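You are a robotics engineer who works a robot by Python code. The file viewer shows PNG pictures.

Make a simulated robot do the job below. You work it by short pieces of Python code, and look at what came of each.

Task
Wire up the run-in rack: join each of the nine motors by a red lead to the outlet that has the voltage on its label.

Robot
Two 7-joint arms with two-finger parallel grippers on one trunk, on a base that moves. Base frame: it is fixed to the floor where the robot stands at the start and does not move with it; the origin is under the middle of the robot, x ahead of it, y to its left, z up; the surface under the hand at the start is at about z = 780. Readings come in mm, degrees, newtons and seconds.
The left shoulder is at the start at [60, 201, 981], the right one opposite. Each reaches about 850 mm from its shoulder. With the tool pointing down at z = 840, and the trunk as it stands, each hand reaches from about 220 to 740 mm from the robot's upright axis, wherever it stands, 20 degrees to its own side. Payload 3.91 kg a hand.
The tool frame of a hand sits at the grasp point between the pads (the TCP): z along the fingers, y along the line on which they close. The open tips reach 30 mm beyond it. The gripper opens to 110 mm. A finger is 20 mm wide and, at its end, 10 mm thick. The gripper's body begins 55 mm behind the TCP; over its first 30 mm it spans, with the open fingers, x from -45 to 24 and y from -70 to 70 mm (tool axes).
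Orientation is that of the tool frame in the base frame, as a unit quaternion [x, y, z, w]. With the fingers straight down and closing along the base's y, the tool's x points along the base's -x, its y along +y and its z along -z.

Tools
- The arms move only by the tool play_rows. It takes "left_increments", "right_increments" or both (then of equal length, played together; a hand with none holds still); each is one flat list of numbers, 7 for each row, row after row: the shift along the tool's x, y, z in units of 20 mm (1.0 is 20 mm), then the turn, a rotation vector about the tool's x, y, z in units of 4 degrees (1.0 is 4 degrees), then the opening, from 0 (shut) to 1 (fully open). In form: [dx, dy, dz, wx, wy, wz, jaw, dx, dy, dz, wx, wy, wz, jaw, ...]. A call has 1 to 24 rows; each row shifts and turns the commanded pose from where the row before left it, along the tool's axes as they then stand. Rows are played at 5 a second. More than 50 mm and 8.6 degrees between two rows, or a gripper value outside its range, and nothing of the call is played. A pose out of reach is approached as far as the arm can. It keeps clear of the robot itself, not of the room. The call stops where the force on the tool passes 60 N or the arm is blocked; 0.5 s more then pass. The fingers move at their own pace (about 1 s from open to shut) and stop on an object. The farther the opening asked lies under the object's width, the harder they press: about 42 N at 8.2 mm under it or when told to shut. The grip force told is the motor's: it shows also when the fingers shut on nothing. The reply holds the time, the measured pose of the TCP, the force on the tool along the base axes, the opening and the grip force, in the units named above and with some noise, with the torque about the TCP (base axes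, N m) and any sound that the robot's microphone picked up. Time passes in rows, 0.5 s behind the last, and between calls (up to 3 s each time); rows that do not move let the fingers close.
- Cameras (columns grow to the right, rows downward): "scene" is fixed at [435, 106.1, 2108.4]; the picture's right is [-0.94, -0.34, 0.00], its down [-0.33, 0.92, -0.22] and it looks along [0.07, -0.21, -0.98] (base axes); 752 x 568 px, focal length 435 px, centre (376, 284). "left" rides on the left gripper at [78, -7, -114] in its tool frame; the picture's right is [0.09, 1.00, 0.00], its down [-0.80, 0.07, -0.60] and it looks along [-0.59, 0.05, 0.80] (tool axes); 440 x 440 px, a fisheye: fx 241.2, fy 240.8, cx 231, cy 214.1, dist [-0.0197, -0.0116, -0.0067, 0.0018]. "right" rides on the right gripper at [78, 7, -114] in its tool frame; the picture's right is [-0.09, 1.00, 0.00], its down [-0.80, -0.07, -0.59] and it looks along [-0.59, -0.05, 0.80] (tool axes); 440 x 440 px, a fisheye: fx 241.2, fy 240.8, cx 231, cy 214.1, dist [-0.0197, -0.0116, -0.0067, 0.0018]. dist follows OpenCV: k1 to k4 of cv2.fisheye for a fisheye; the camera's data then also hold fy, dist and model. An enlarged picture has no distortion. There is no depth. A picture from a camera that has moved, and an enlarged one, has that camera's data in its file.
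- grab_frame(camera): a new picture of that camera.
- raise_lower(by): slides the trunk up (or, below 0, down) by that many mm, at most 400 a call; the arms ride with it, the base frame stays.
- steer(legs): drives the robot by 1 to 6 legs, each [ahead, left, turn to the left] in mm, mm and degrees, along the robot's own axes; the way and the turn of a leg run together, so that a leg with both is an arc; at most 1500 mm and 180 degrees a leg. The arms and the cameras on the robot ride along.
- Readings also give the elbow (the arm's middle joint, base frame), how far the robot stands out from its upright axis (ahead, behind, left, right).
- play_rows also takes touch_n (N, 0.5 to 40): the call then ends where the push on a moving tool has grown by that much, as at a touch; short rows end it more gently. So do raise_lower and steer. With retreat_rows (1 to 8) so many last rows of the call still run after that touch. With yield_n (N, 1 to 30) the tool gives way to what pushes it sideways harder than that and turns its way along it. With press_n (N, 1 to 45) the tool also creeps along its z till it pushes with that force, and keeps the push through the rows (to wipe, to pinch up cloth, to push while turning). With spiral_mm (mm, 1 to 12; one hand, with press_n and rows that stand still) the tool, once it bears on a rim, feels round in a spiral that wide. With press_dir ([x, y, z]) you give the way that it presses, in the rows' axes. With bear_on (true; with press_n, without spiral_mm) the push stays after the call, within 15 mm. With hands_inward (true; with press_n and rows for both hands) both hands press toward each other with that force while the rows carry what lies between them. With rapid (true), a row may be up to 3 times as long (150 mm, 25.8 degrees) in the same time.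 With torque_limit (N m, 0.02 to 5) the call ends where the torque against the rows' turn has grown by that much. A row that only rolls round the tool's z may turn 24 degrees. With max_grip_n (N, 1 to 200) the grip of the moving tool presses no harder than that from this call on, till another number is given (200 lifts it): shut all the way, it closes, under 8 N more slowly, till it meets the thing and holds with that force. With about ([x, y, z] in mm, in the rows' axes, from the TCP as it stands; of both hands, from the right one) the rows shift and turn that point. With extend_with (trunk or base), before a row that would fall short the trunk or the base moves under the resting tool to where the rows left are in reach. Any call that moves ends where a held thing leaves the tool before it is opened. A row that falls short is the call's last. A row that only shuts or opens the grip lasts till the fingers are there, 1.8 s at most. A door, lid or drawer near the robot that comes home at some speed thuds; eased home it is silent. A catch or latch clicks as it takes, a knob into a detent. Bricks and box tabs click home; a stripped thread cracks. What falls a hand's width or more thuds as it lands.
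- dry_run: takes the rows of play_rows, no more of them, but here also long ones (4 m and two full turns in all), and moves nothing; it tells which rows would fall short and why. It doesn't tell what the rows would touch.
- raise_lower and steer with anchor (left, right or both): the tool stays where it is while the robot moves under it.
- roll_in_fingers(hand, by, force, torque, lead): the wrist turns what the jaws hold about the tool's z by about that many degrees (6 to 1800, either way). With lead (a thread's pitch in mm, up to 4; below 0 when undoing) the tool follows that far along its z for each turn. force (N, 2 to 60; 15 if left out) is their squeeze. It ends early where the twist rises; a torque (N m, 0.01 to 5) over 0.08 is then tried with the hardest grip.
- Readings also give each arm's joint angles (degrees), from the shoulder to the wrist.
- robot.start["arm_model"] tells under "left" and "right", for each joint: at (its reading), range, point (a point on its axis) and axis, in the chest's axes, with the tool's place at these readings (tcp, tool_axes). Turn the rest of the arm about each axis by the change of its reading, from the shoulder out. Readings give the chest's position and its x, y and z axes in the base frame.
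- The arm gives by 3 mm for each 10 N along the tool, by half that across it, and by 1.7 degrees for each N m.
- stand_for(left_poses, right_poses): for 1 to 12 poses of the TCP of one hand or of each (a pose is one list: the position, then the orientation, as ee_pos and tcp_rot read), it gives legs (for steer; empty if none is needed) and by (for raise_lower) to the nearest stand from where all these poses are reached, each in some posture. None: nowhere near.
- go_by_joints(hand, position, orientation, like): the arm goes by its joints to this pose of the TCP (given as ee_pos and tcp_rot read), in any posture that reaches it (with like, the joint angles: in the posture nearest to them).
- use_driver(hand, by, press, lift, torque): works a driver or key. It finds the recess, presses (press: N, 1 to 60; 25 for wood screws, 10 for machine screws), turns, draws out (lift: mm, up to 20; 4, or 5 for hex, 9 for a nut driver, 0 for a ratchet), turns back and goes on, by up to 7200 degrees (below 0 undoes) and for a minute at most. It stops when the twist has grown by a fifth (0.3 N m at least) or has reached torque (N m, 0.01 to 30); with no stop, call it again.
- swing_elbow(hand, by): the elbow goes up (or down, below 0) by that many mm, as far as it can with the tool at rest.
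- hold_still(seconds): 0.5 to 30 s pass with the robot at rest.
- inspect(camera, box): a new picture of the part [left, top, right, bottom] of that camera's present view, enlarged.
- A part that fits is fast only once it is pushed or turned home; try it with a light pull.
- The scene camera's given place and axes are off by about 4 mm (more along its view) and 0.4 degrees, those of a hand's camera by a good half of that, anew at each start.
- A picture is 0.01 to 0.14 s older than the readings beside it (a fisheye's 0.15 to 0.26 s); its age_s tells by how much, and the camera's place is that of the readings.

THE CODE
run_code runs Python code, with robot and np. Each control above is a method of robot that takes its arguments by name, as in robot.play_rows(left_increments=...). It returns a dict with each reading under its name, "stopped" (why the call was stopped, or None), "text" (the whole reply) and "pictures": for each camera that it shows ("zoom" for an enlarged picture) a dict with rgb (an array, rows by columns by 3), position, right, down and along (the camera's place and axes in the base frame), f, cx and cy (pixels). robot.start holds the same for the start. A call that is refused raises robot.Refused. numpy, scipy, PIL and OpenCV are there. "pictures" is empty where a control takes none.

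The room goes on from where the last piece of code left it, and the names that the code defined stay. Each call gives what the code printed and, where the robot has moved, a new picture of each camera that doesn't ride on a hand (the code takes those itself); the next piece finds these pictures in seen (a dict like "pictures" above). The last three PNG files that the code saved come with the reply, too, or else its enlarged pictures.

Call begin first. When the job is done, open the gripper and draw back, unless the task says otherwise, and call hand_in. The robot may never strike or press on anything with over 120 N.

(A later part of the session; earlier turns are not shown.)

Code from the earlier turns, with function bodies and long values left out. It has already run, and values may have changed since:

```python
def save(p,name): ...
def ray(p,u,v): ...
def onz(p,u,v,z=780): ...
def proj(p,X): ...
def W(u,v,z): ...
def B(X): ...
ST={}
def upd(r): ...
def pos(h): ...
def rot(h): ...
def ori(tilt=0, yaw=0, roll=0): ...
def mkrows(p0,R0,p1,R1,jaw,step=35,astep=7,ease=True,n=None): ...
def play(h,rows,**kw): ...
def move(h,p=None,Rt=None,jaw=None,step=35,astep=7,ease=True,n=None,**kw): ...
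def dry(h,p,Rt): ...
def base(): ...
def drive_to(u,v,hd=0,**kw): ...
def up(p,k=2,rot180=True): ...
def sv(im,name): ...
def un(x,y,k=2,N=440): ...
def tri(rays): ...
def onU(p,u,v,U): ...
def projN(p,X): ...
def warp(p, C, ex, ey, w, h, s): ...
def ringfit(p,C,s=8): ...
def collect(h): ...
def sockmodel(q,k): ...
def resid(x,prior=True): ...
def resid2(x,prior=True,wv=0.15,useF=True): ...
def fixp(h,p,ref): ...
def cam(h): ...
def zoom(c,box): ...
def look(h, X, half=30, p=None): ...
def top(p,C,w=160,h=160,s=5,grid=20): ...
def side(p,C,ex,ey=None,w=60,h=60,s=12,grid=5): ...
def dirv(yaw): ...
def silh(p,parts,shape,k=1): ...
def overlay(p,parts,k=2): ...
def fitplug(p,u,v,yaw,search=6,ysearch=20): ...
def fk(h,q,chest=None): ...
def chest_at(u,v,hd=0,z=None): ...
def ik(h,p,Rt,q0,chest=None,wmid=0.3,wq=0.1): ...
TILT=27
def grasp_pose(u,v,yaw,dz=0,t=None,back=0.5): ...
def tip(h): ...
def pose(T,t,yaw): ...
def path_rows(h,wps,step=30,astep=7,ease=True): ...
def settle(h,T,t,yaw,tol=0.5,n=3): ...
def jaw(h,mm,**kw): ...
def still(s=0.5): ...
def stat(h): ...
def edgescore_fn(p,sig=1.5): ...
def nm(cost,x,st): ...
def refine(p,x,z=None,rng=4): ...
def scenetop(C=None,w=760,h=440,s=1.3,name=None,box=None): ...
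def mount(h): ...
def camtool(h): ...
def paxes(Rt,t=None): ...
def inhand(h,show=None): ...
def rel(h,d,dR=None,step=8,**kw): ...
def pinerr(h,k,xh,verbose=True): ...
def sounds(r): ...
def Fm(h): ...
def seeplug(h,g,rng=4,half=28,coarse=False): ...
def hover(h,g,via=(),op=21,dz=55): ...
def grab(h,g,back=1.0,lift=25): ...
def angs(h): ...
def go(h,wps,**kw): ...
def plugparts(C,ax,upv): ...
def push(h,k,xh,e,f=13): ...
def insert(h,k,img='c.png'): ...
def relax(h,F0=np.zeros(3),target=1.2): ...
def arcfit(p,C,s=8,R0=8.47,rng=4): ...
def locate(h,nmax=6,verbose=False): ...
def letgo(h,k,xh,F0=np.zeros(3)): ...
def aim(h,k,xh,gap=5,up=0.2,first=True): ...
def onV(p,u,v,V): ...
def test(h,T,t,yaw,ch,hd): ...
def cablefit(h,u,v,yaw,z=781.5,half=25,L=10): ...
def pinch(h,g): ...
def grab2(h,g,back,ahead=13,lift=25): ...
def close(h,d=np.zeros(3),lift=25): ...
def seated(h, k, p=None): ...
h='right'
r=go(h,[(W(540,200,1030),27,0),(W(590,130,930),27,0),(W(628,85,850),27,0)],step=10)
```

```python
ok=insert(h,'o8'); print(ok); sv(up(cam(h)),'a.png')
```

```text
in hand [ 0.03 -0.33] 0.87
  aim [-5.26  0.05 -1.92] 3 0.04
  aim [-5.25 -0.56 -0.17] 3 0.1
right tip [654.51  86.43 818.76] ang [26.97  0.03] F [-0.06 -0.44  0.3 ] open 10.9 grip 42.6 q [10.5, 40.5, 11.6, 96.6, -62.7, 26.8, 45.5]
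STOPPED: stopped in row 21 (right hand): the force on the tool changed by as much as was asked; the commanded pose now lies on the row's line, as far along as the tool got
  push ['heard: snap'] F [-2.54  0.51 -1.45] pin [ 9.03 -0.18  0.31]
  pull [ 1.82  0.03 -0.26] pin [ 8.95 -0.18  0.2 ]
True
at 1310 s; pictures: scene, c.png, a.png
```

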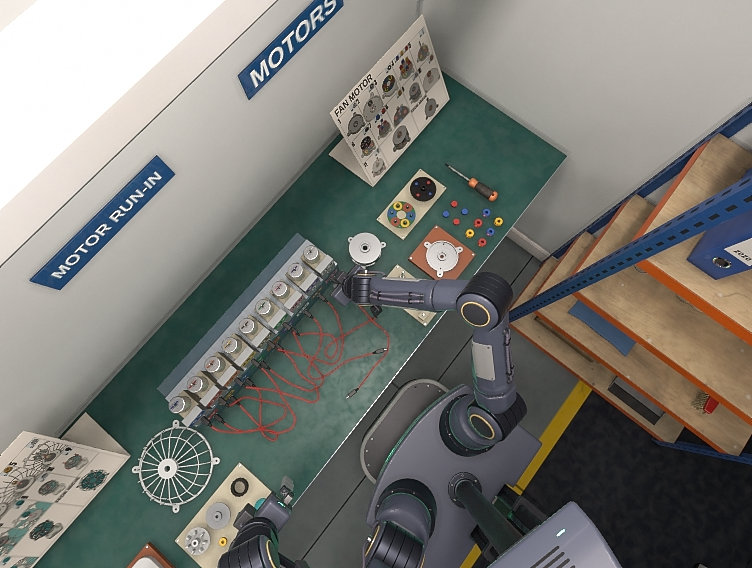

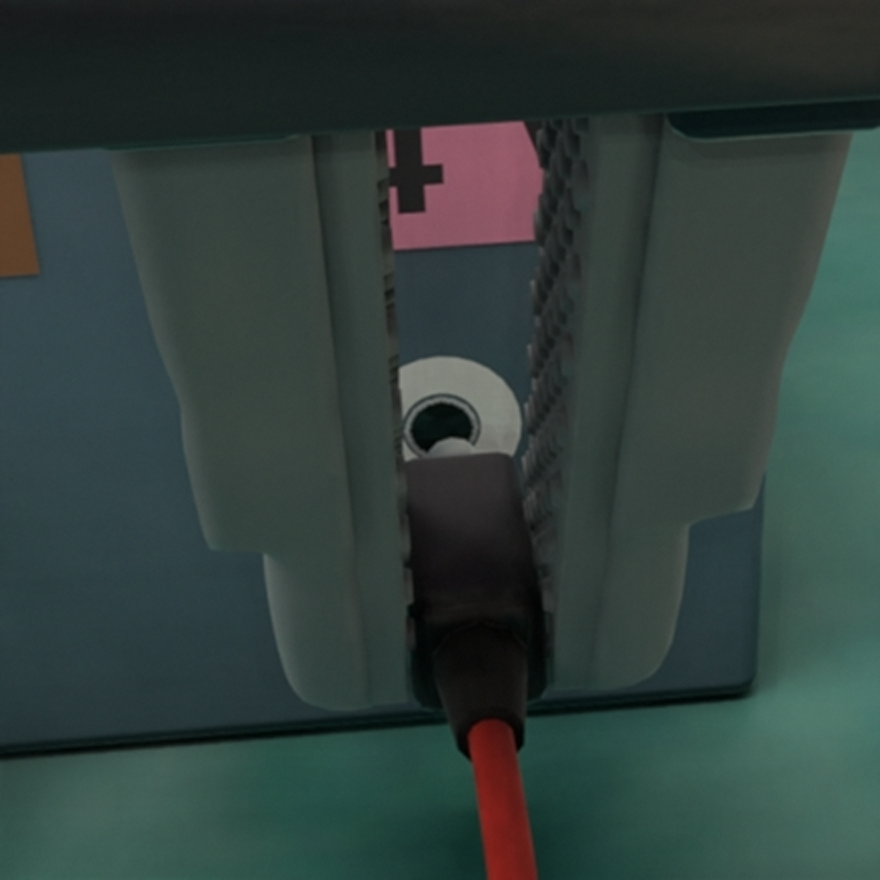

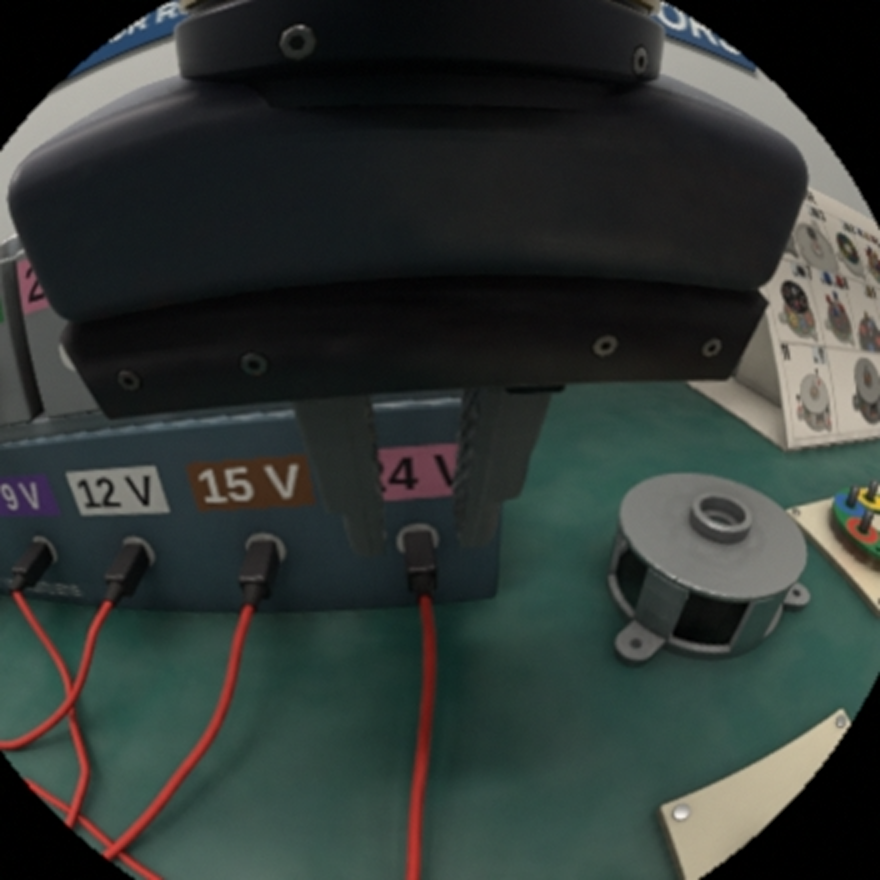

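```python
go(h,[(W(590,85,900),27,0),(W(540,130,1000),15,0),(W(520,200,1000),0,0)]); still()
p=cam(h); sv(top(p,W(500,220,783),400,340,2.4,20),'a.png'); sv(up(p),'b.png')
```

```text
at 1314 s; pictures: scene, a.png, b.png
```

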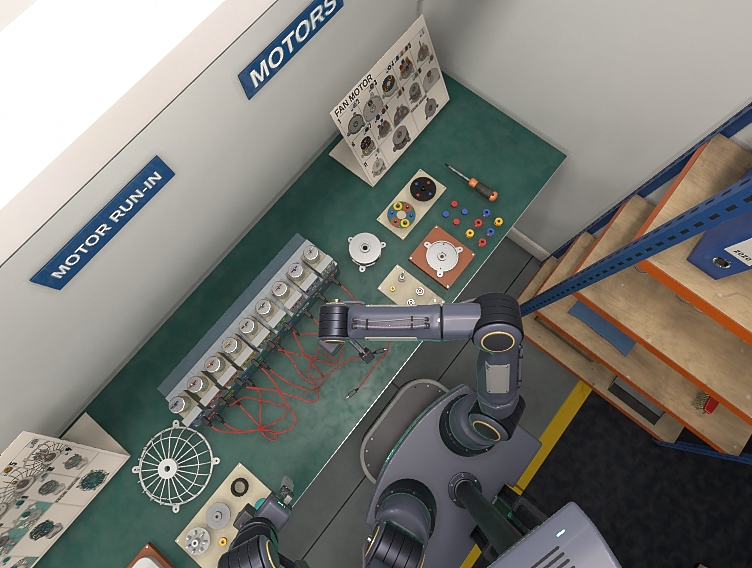

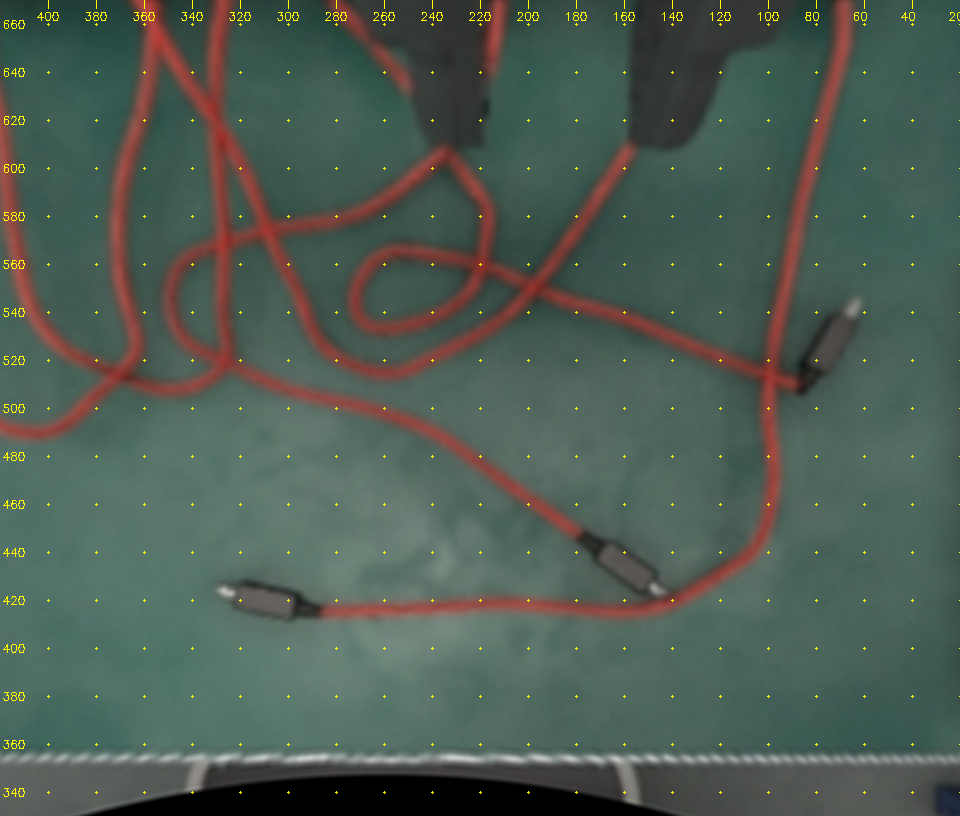

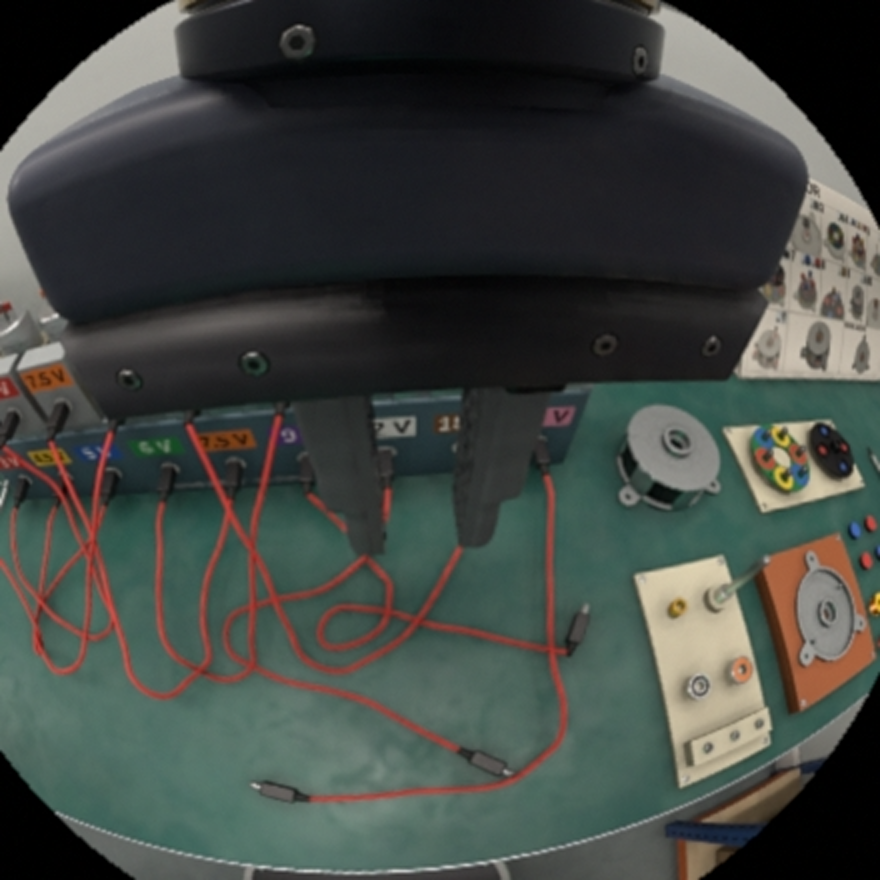

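```python
g=hover(h,[420,310,79],via=[(W(470,260,920),15,40)]); sv(seeplug.im,'b.png')
xh=grab(h,g,back=2.2); stat(h); sv(up(cam(h)),'a.png')
```

```text
hover fit [423.75 309.1   77.23] 0.89
right tip [418.54 310.15 843.59] ang [27.09 78.9 ] F [ 0.06  0.13 -0.1 ] open 21.6 grip 0.2 q [15.4, 37.7, 43.5, 124.7, -49.6, 27.2, -14.6]
 low fit [423.48 308.28  77.05] 0.9 [-1.45 -0.53  0.  ]
STOPPED: stopped in row 7 (right hand): the force on the tool changed by as much as was asked; the commanded pose now lies on the row's line, as far along as the tool got
right tip [422.29 305.72 785.62] ang [26.8  77.59] F [ 0.07 -0.19  0.2 ] open 21.6 grip 0.1 q [6.7, 43.1, 27.1, 125.6, -62.1, 15.2, -5.1]
 down fit [422.71 307.54  76.97] 0.9 [-0.08 -0.29  0.  ] 784.6375724877017
right tip [423.31 305.76 784.39] ang [26.66 77.63] F [ 0.13 -0.06  0.3 ] open 10.6 grip 41.9 q [6.9, 43.2, 27.3, 125.5, -61.9, 15.5, -5.5]
 in hand [ 2.87 -0.33] 0.81
right tip [423.23 306.18 810.62] ang [26.77 77.52] F [ 0.34  0.23 -0.7 ] open 10.6 grip 41.9 q [11.0, 40.5, 34.3, 125.2, -56.0, 20.7, -10.0]
at 1328 s; pictures: scene, b.png, a.png
```

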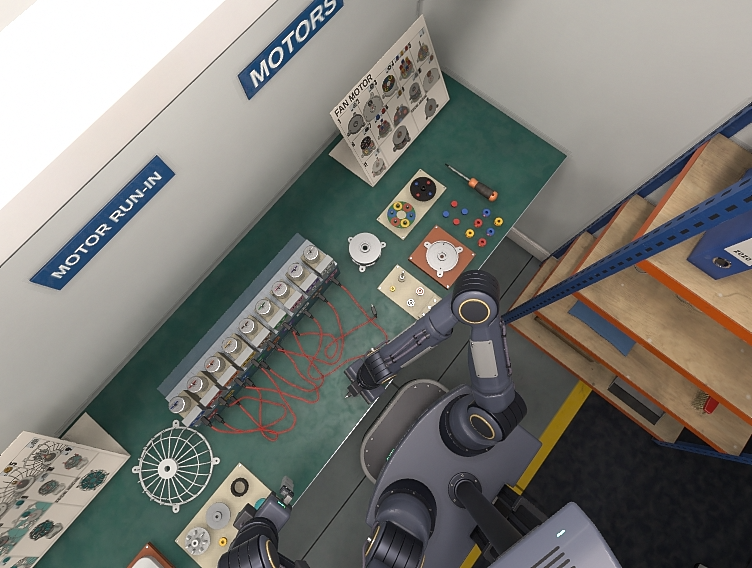

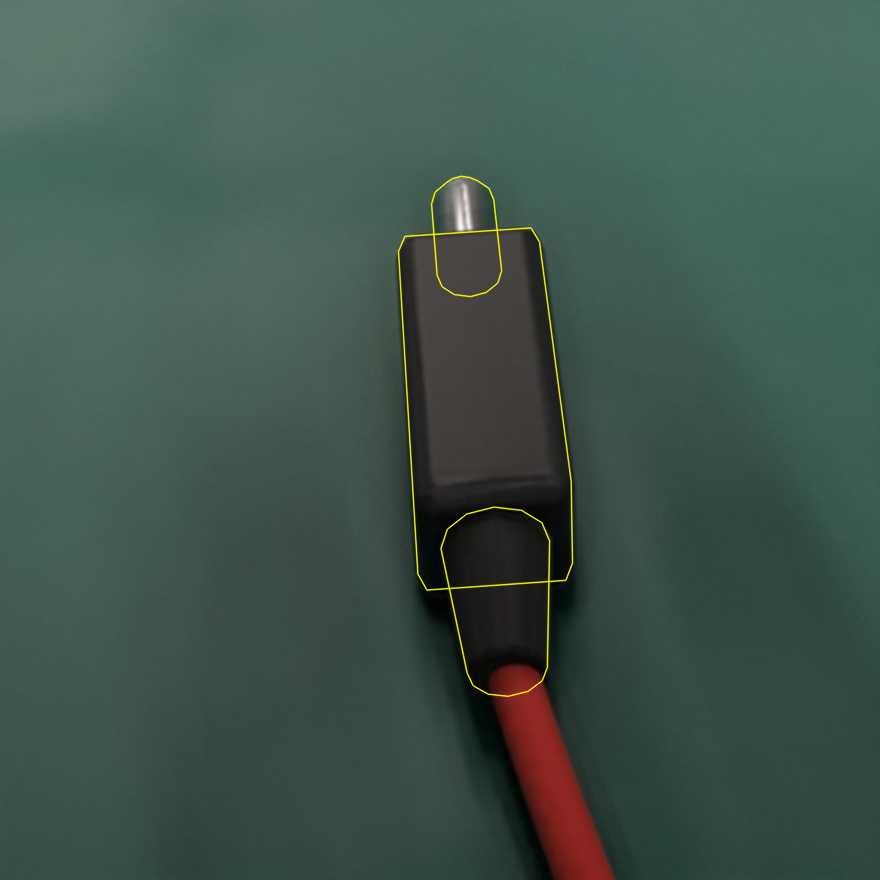

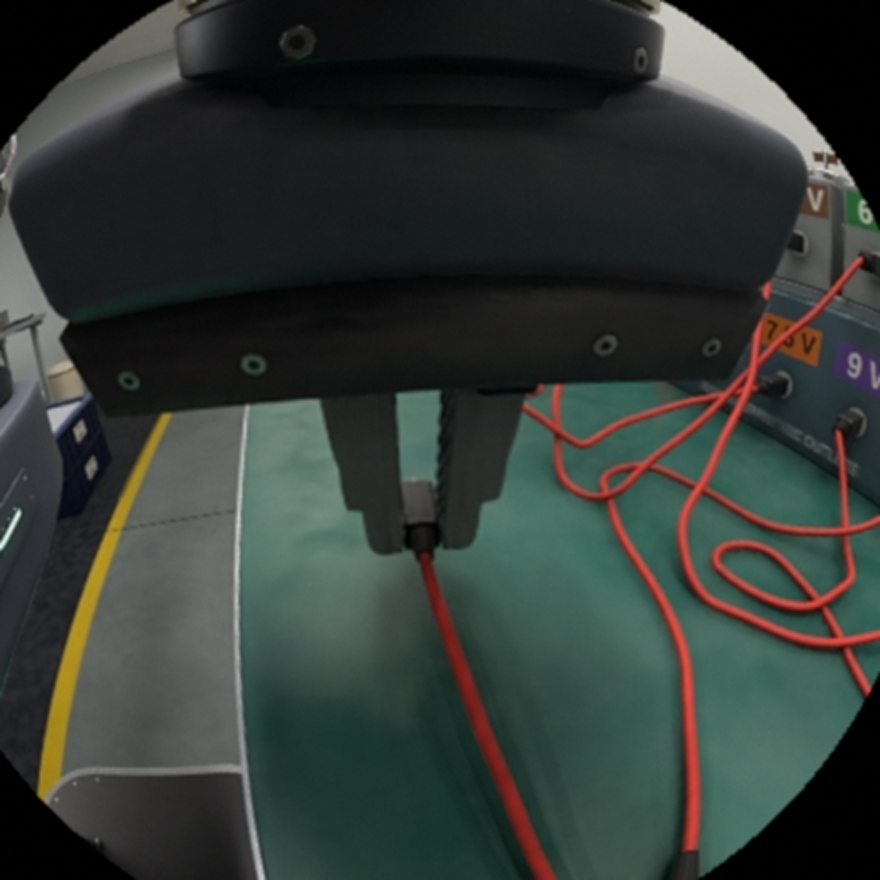

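```python
r=go(h,[(W(450,305,930),TILT,55),(W(520,290,1000),TILT,20),(W(590,230,965),TILT,0),(W(628,214,922),TILT,0)],step=10,astep=4)
still(); stat(h); sv(up(cam(h)),'a.png'); sv(up(cam('left')),'b.png')
```

```text
right tip [626.49 212.63 921.01] ang [27.17 -0.25] F [ 0.22 -0.03 -0.7 ] open 10.6 grip 41.8 q [-5.9, 34.4, 17.7, 96.1, -57.2, 44.0, 55.4]
at 1338 s; pictures: scene, a.png, b.png
```

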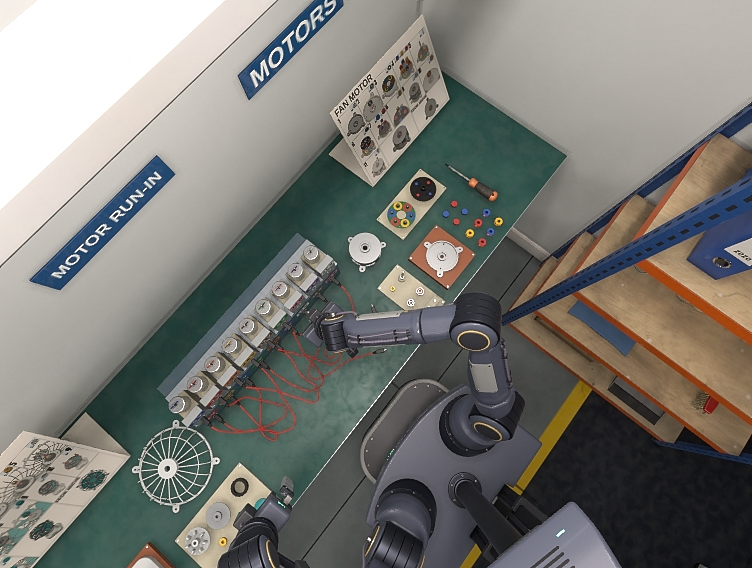

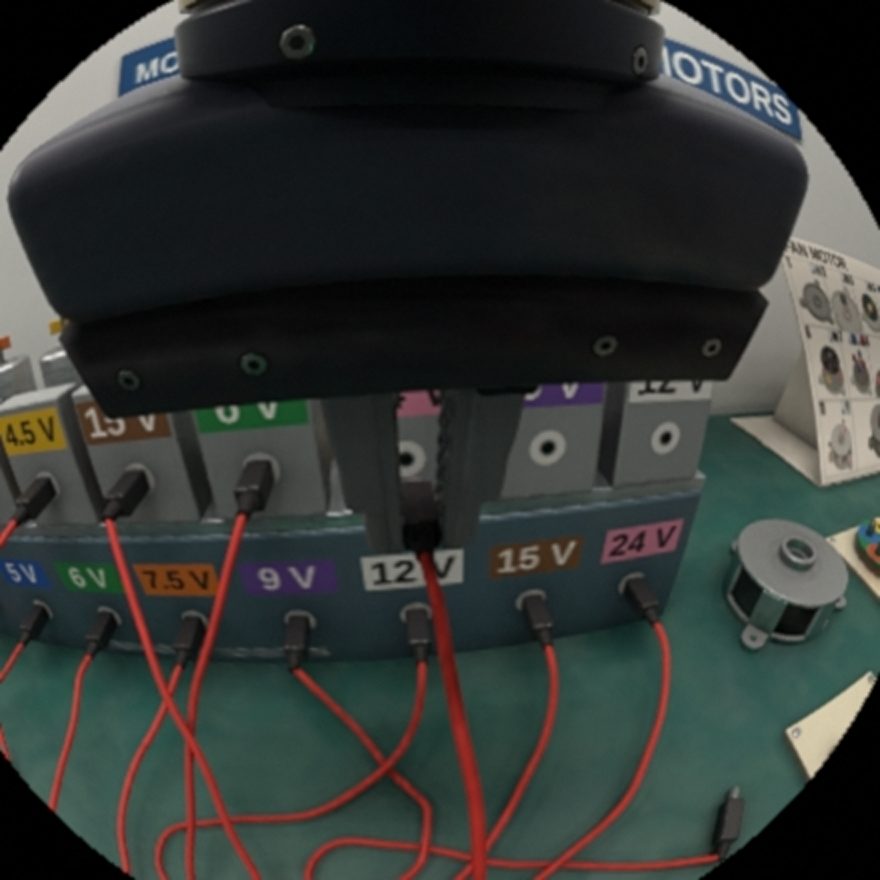

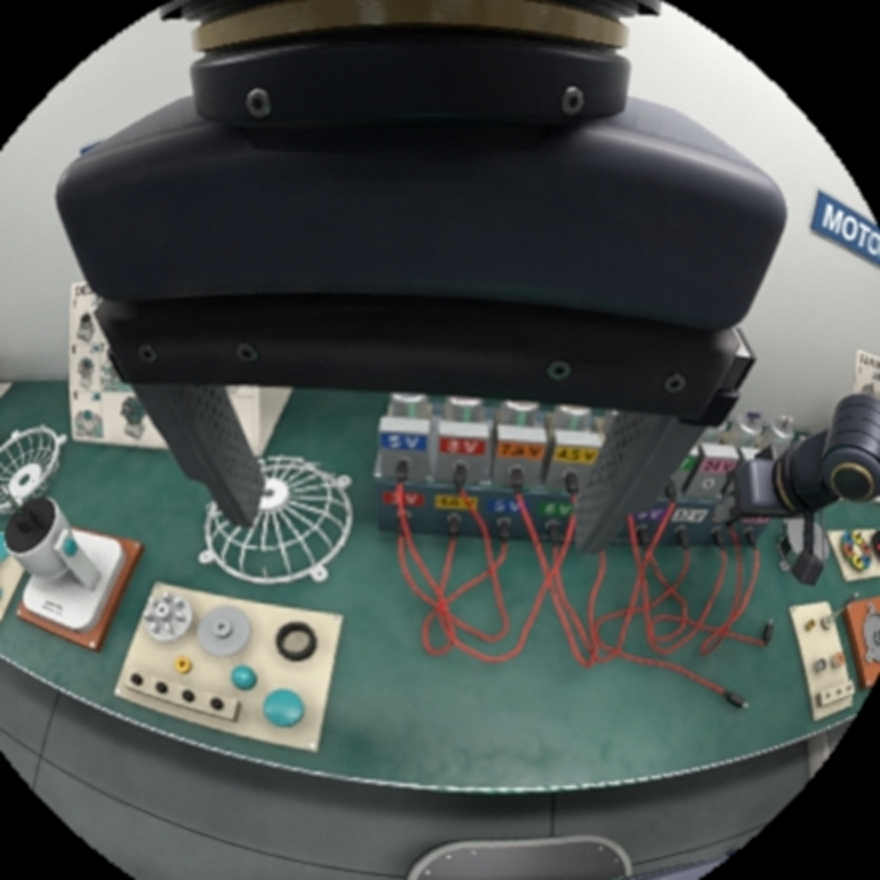

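```python
ok=insert(h,'m6'); print(ok); sv(up(cam(h)),'a.png')
```

```text
in hand [ 2.68 -0.28] 0.87
  aim [-3.42 -0.45  0.37] 6 0.32
right tip [653.13 212.76 913.92] ang [26.78  0.11] F [-0.44 -0.26 -0.5 ] open 10.6 grip 42.0 q [-5.5, 38.6, 17.6, 90.0, -56.5, 45.2, 51.8]
  push ['heard: snap'] F [-10.22   0.46  -1.04] pin [10.31  0.11 -0.51]
  pull [ 2.7   0.71 -2.59] pin [10.26  0.12 -0.49]
True
at 1352 s; pictures: scene, c.png, a.png
```

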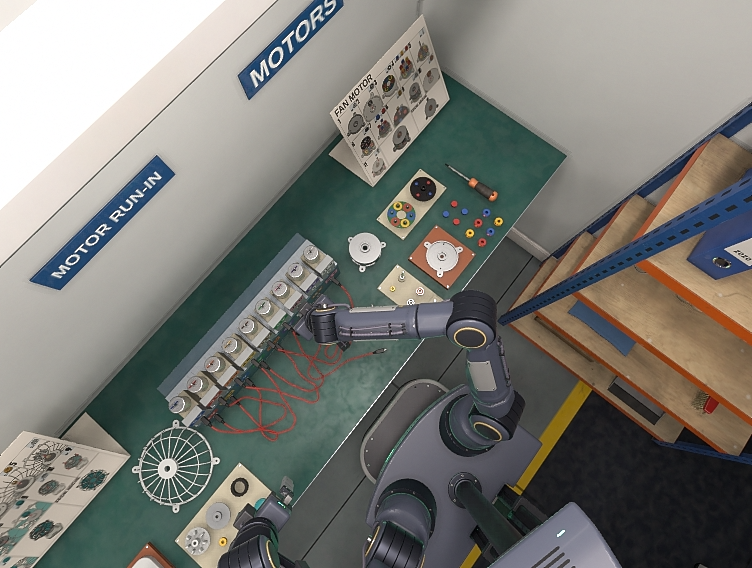

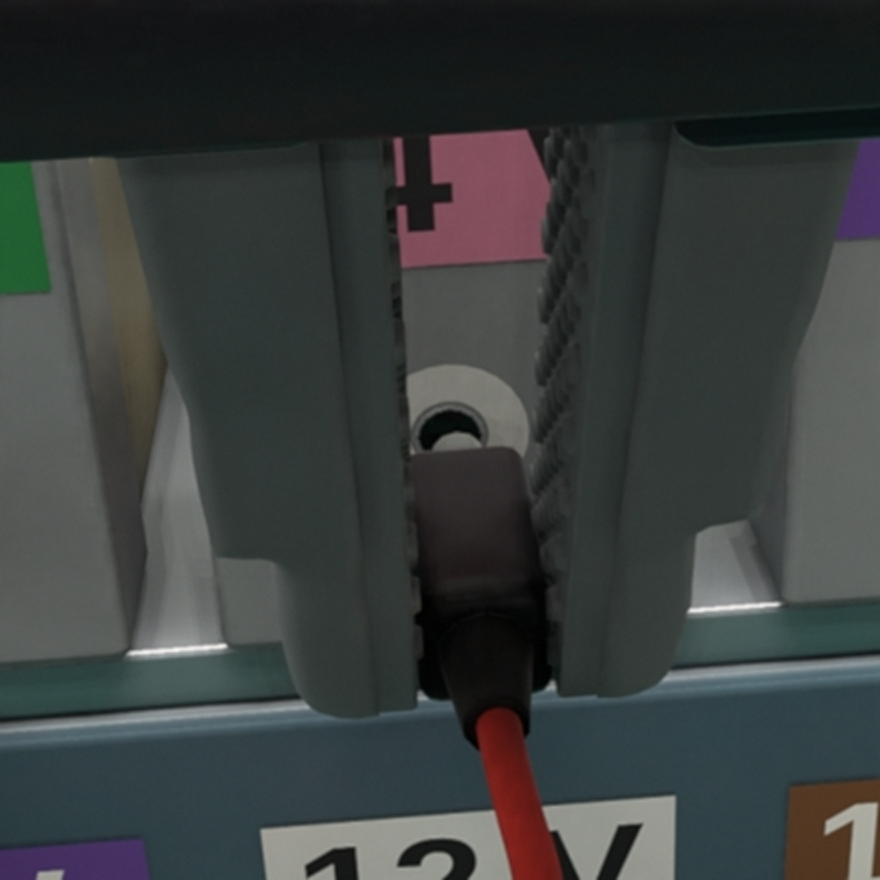

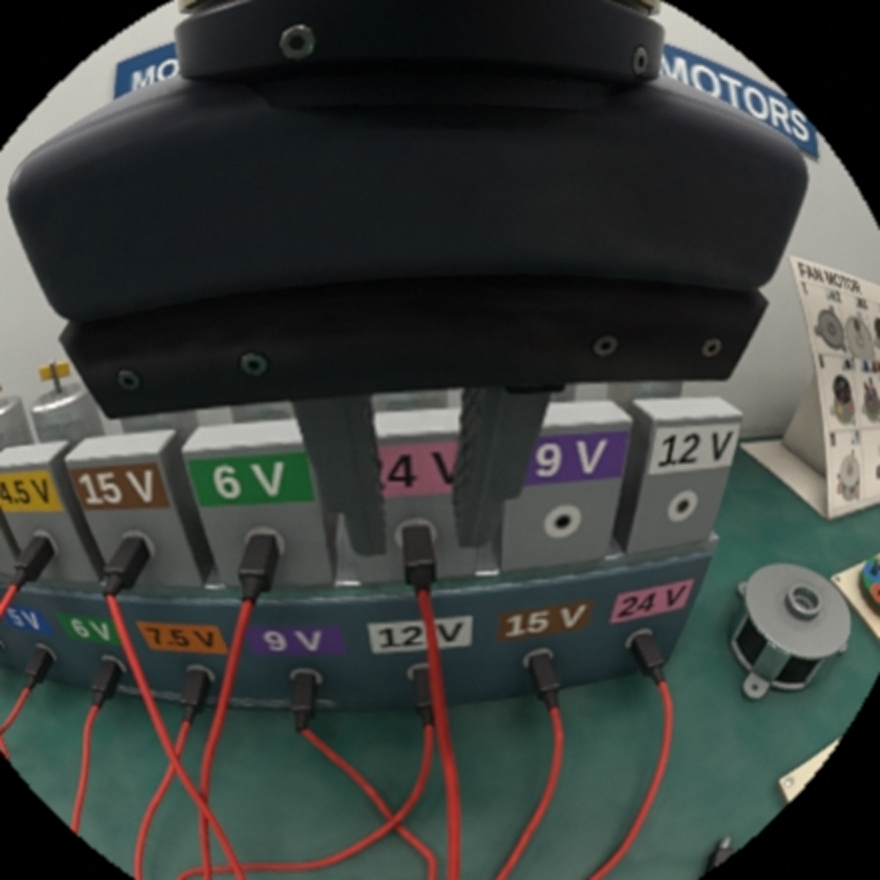

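```python
go(h,[(W(590,214,1000),20,0),(W(590,180,1000),0,0)],jaw=1); still()
p=cam(h); sv(top(p,W(540,210,783),400,320,2.4,20),'a.png'); z=look(h,W(570,230,783),130,p); sv(up(z),'b.png')
```

```text
at 1355 s; pictures: scene, a.png, b.png
```

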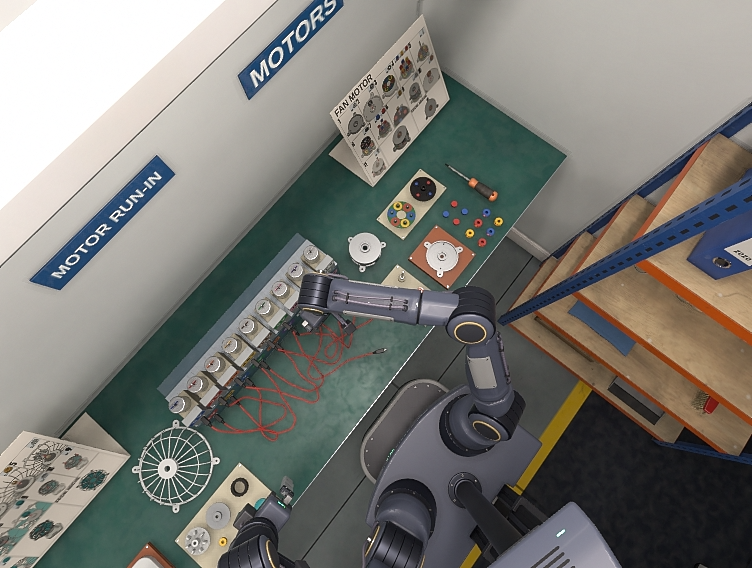

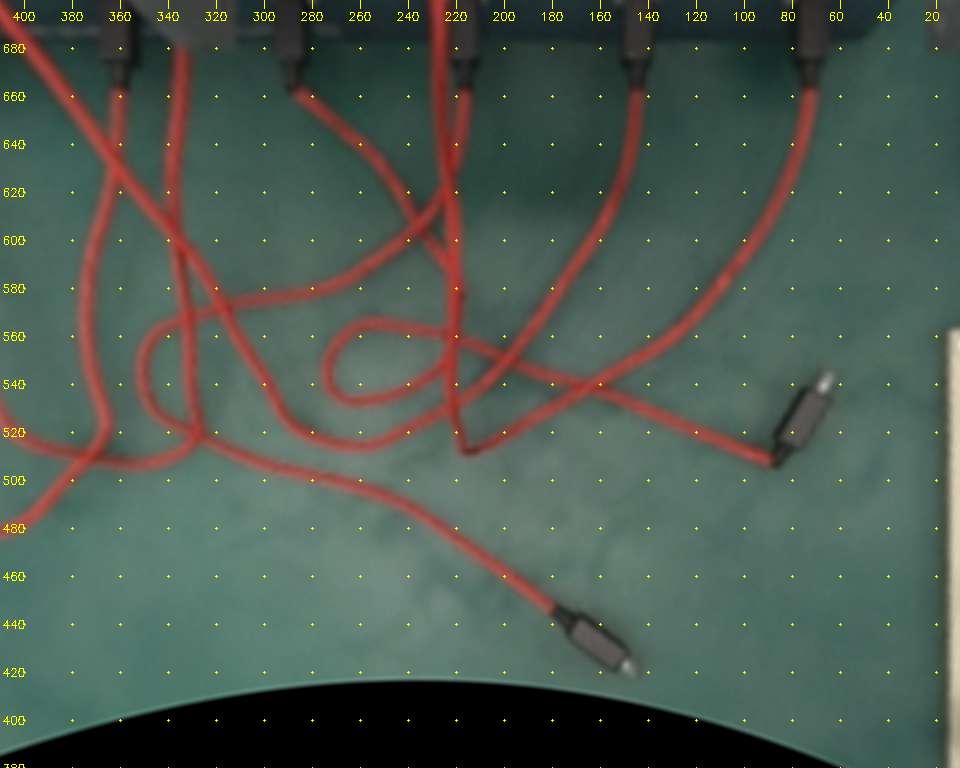

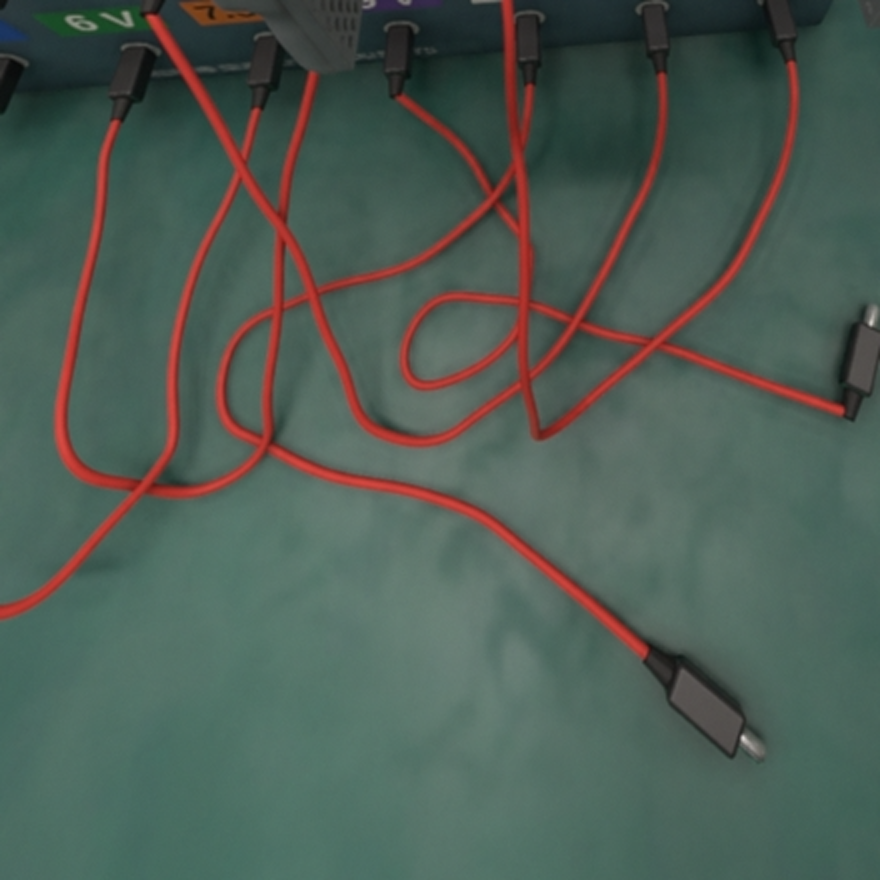

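```python
g=hover(h,[527,75,-29],via=[(W(540,90,930),20,-15)]); sv(seeplug.im,'b.png'); sv(up(cam(h)),'a.png')
```

```text
hover fit [527.36  78.34 -31.03] 0.83
right tip [527.94  75.26 840.25] ang [ 26.91 -28.88] F [-0.61  0.84  0.7 ] open 20.9 grip 0.0 q [-1.8, 27.0, 4.4, 120.7, -79.5, 36.0, 99.5]
at 1358 s; pictures: scene, b.png, a.png
```

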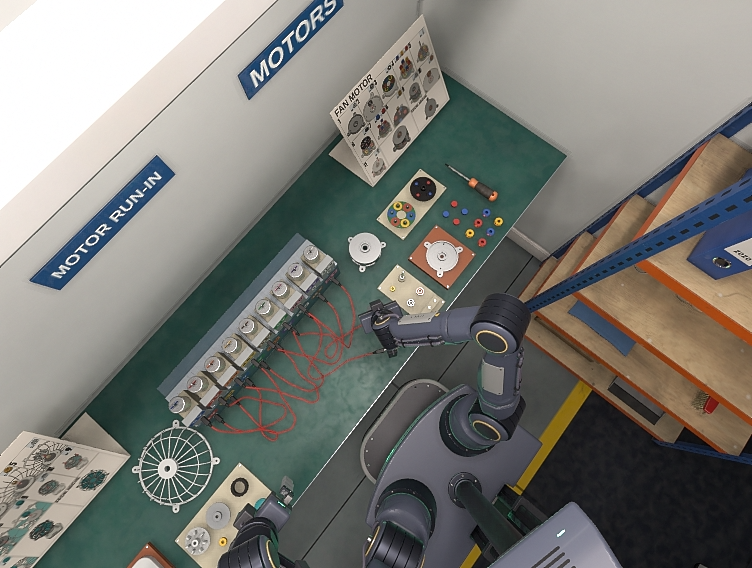

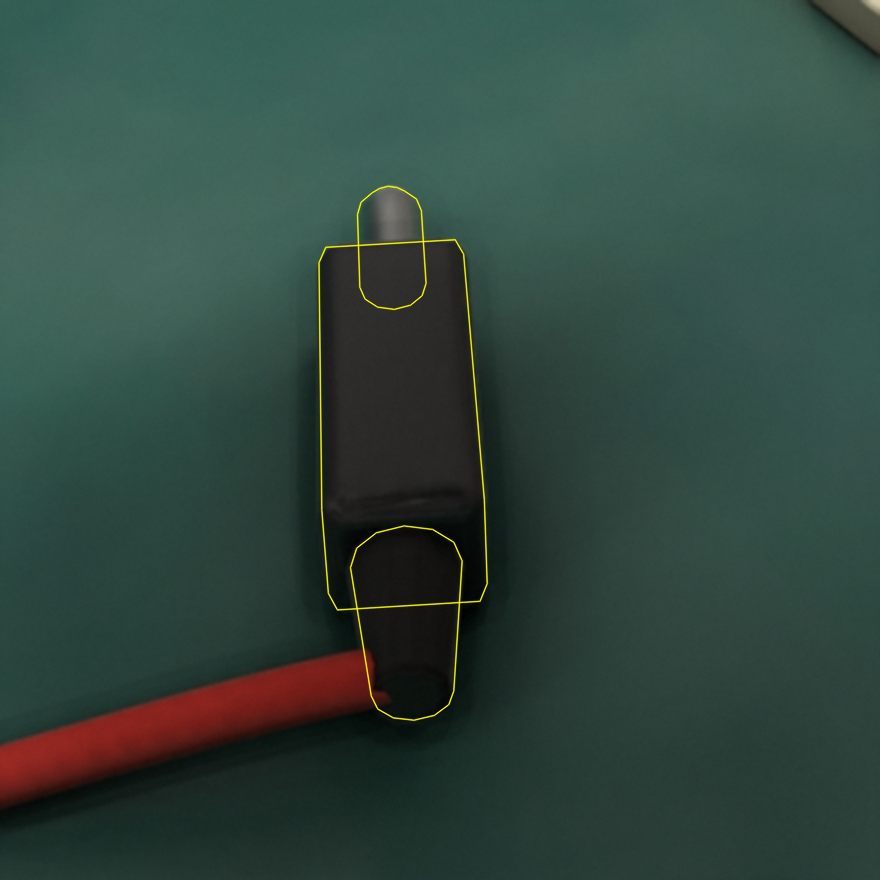

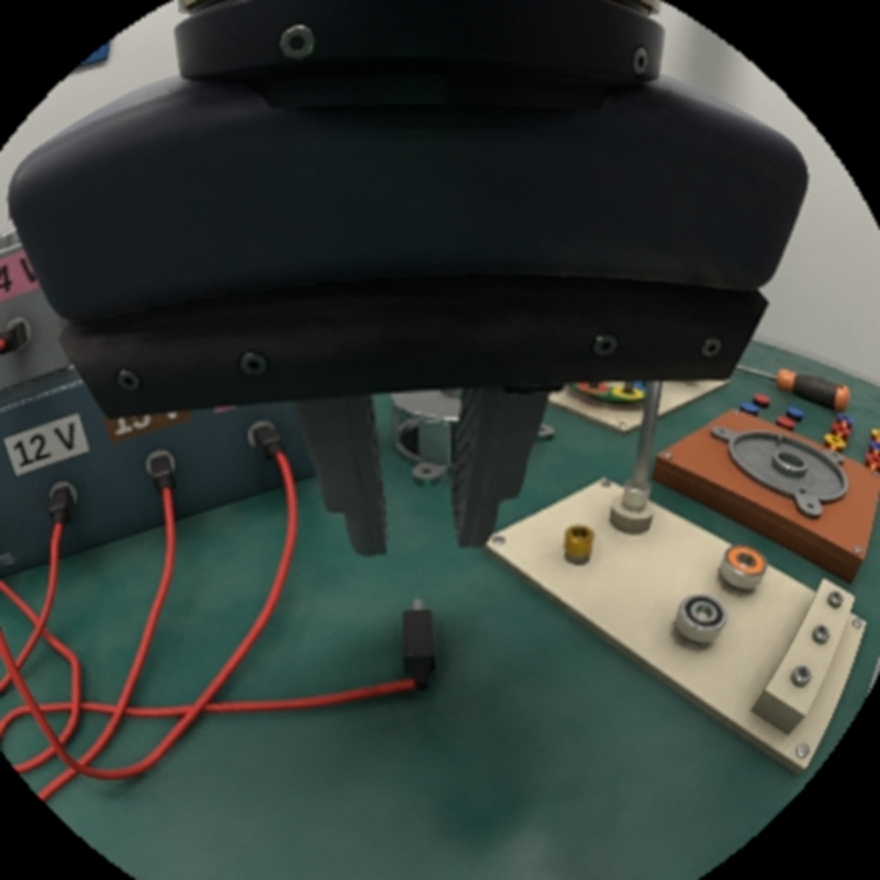

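```python
xh=grab(h,g,back=1.5); stat(h); sv(up(cam(h)),'a.png'); sv(inhand.im,'b.png')
```

```text
low fit [528.29  77.65 -31.08] 0.83 [ 1.12 -0.89  0.  ]
STOPPED: stopped in row 9 (right hand): the force on the tool changed by as much as was asked; the commanded pose now lies on the row's line, as far along as the tool got
right tip [526.87  78.32 784.95] ang [ 26.91 -31.04] F [-0.54  0.34 -0.4 ] open 20.9 grip 0.0 q [-2.6, 36.5, 0.7, 121.1, -94.6, 33.6, 117.9]
 down fit [527.61  78.62 -30.78] 0.88 [-0.8   0.19  0.  ] 784.8088906571703
right tip [526.3   78.32 784.64] ang [ 26.89 -31.45] F [-0.13  0.38  0.  ] open 10.5 grip 41.5 q [-2.7, 36.6, 0.7, 121.1, -94.3, 33.8, 118.2]
 in hand [-0.59 -0.38] 0.85
right tip [525.59  79.14 810.54] ang [ 26.89 -31.45] F [-0.86  0.65  0.4 ] open 10.5 grip 42.1 q [-3.3, 32.3, 2.0, 121.1, -86.8, 35.1, 110.7]
at 1368 s; pictures: scene, a.png, b.png
```

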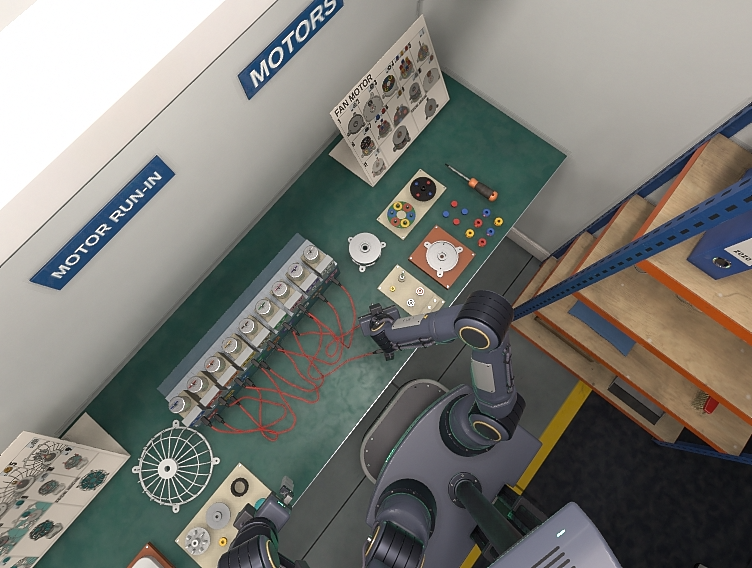

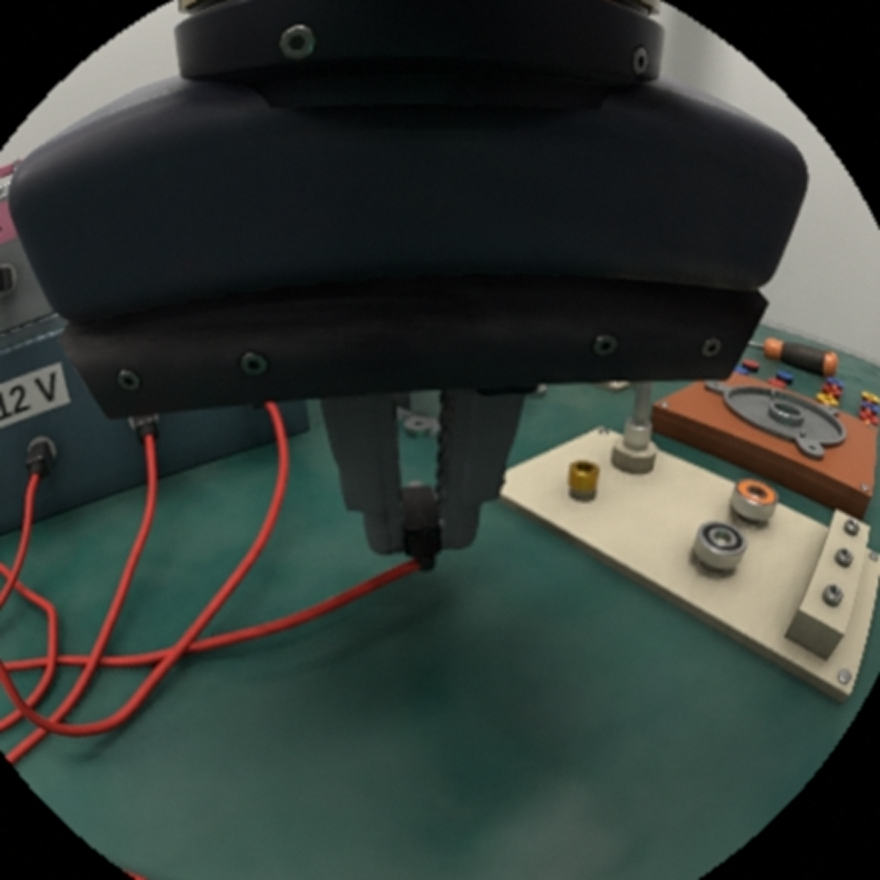

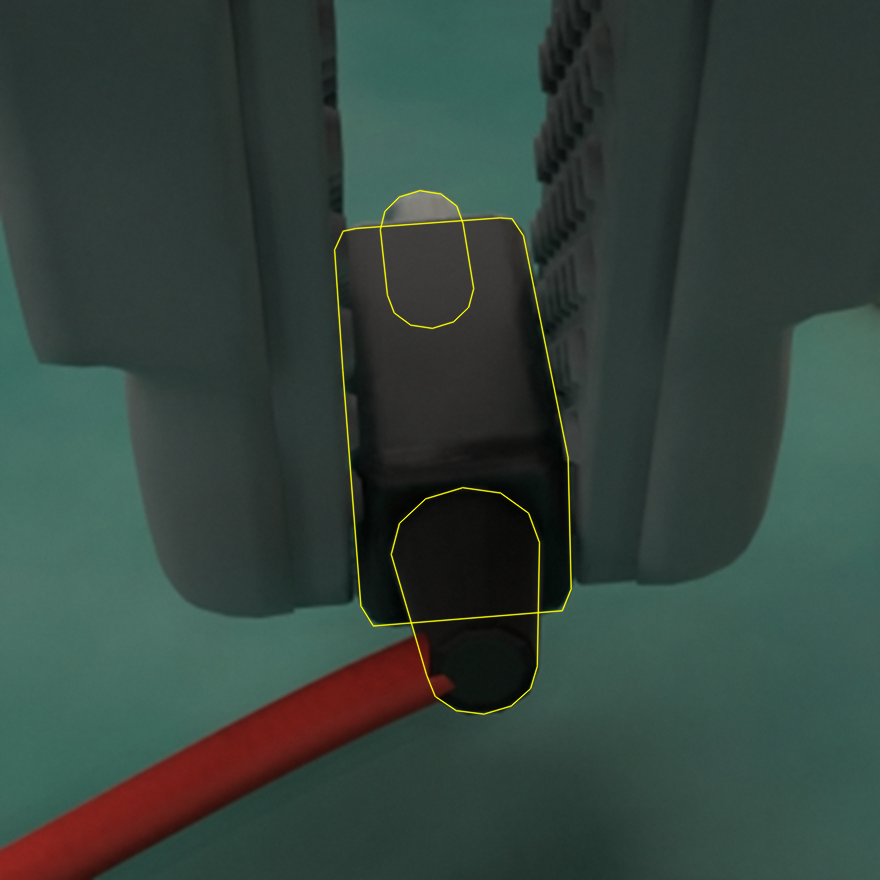

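```python
r=go(h,[(W(530,95,880),TILT,-15),(W(570,130,925),TILT,0),(W(628,150,922),TILT,0)],touch_n=3)
still(); stat(h); sv(up(cam(h)),'a.png'); sv(up(cam('left')),'b.png')
```

```text
right tip [626.46 150.81 921.06] ang [26.94  0.19] F [-0.57  0.12 -0.8 ] open 10.5 grip 41.7 q [1.9, 30.1, 17.4, 98.2, -53.4, 40.6, 45.3]
at 1377 s; pictures: scene, a.png, b.png
```

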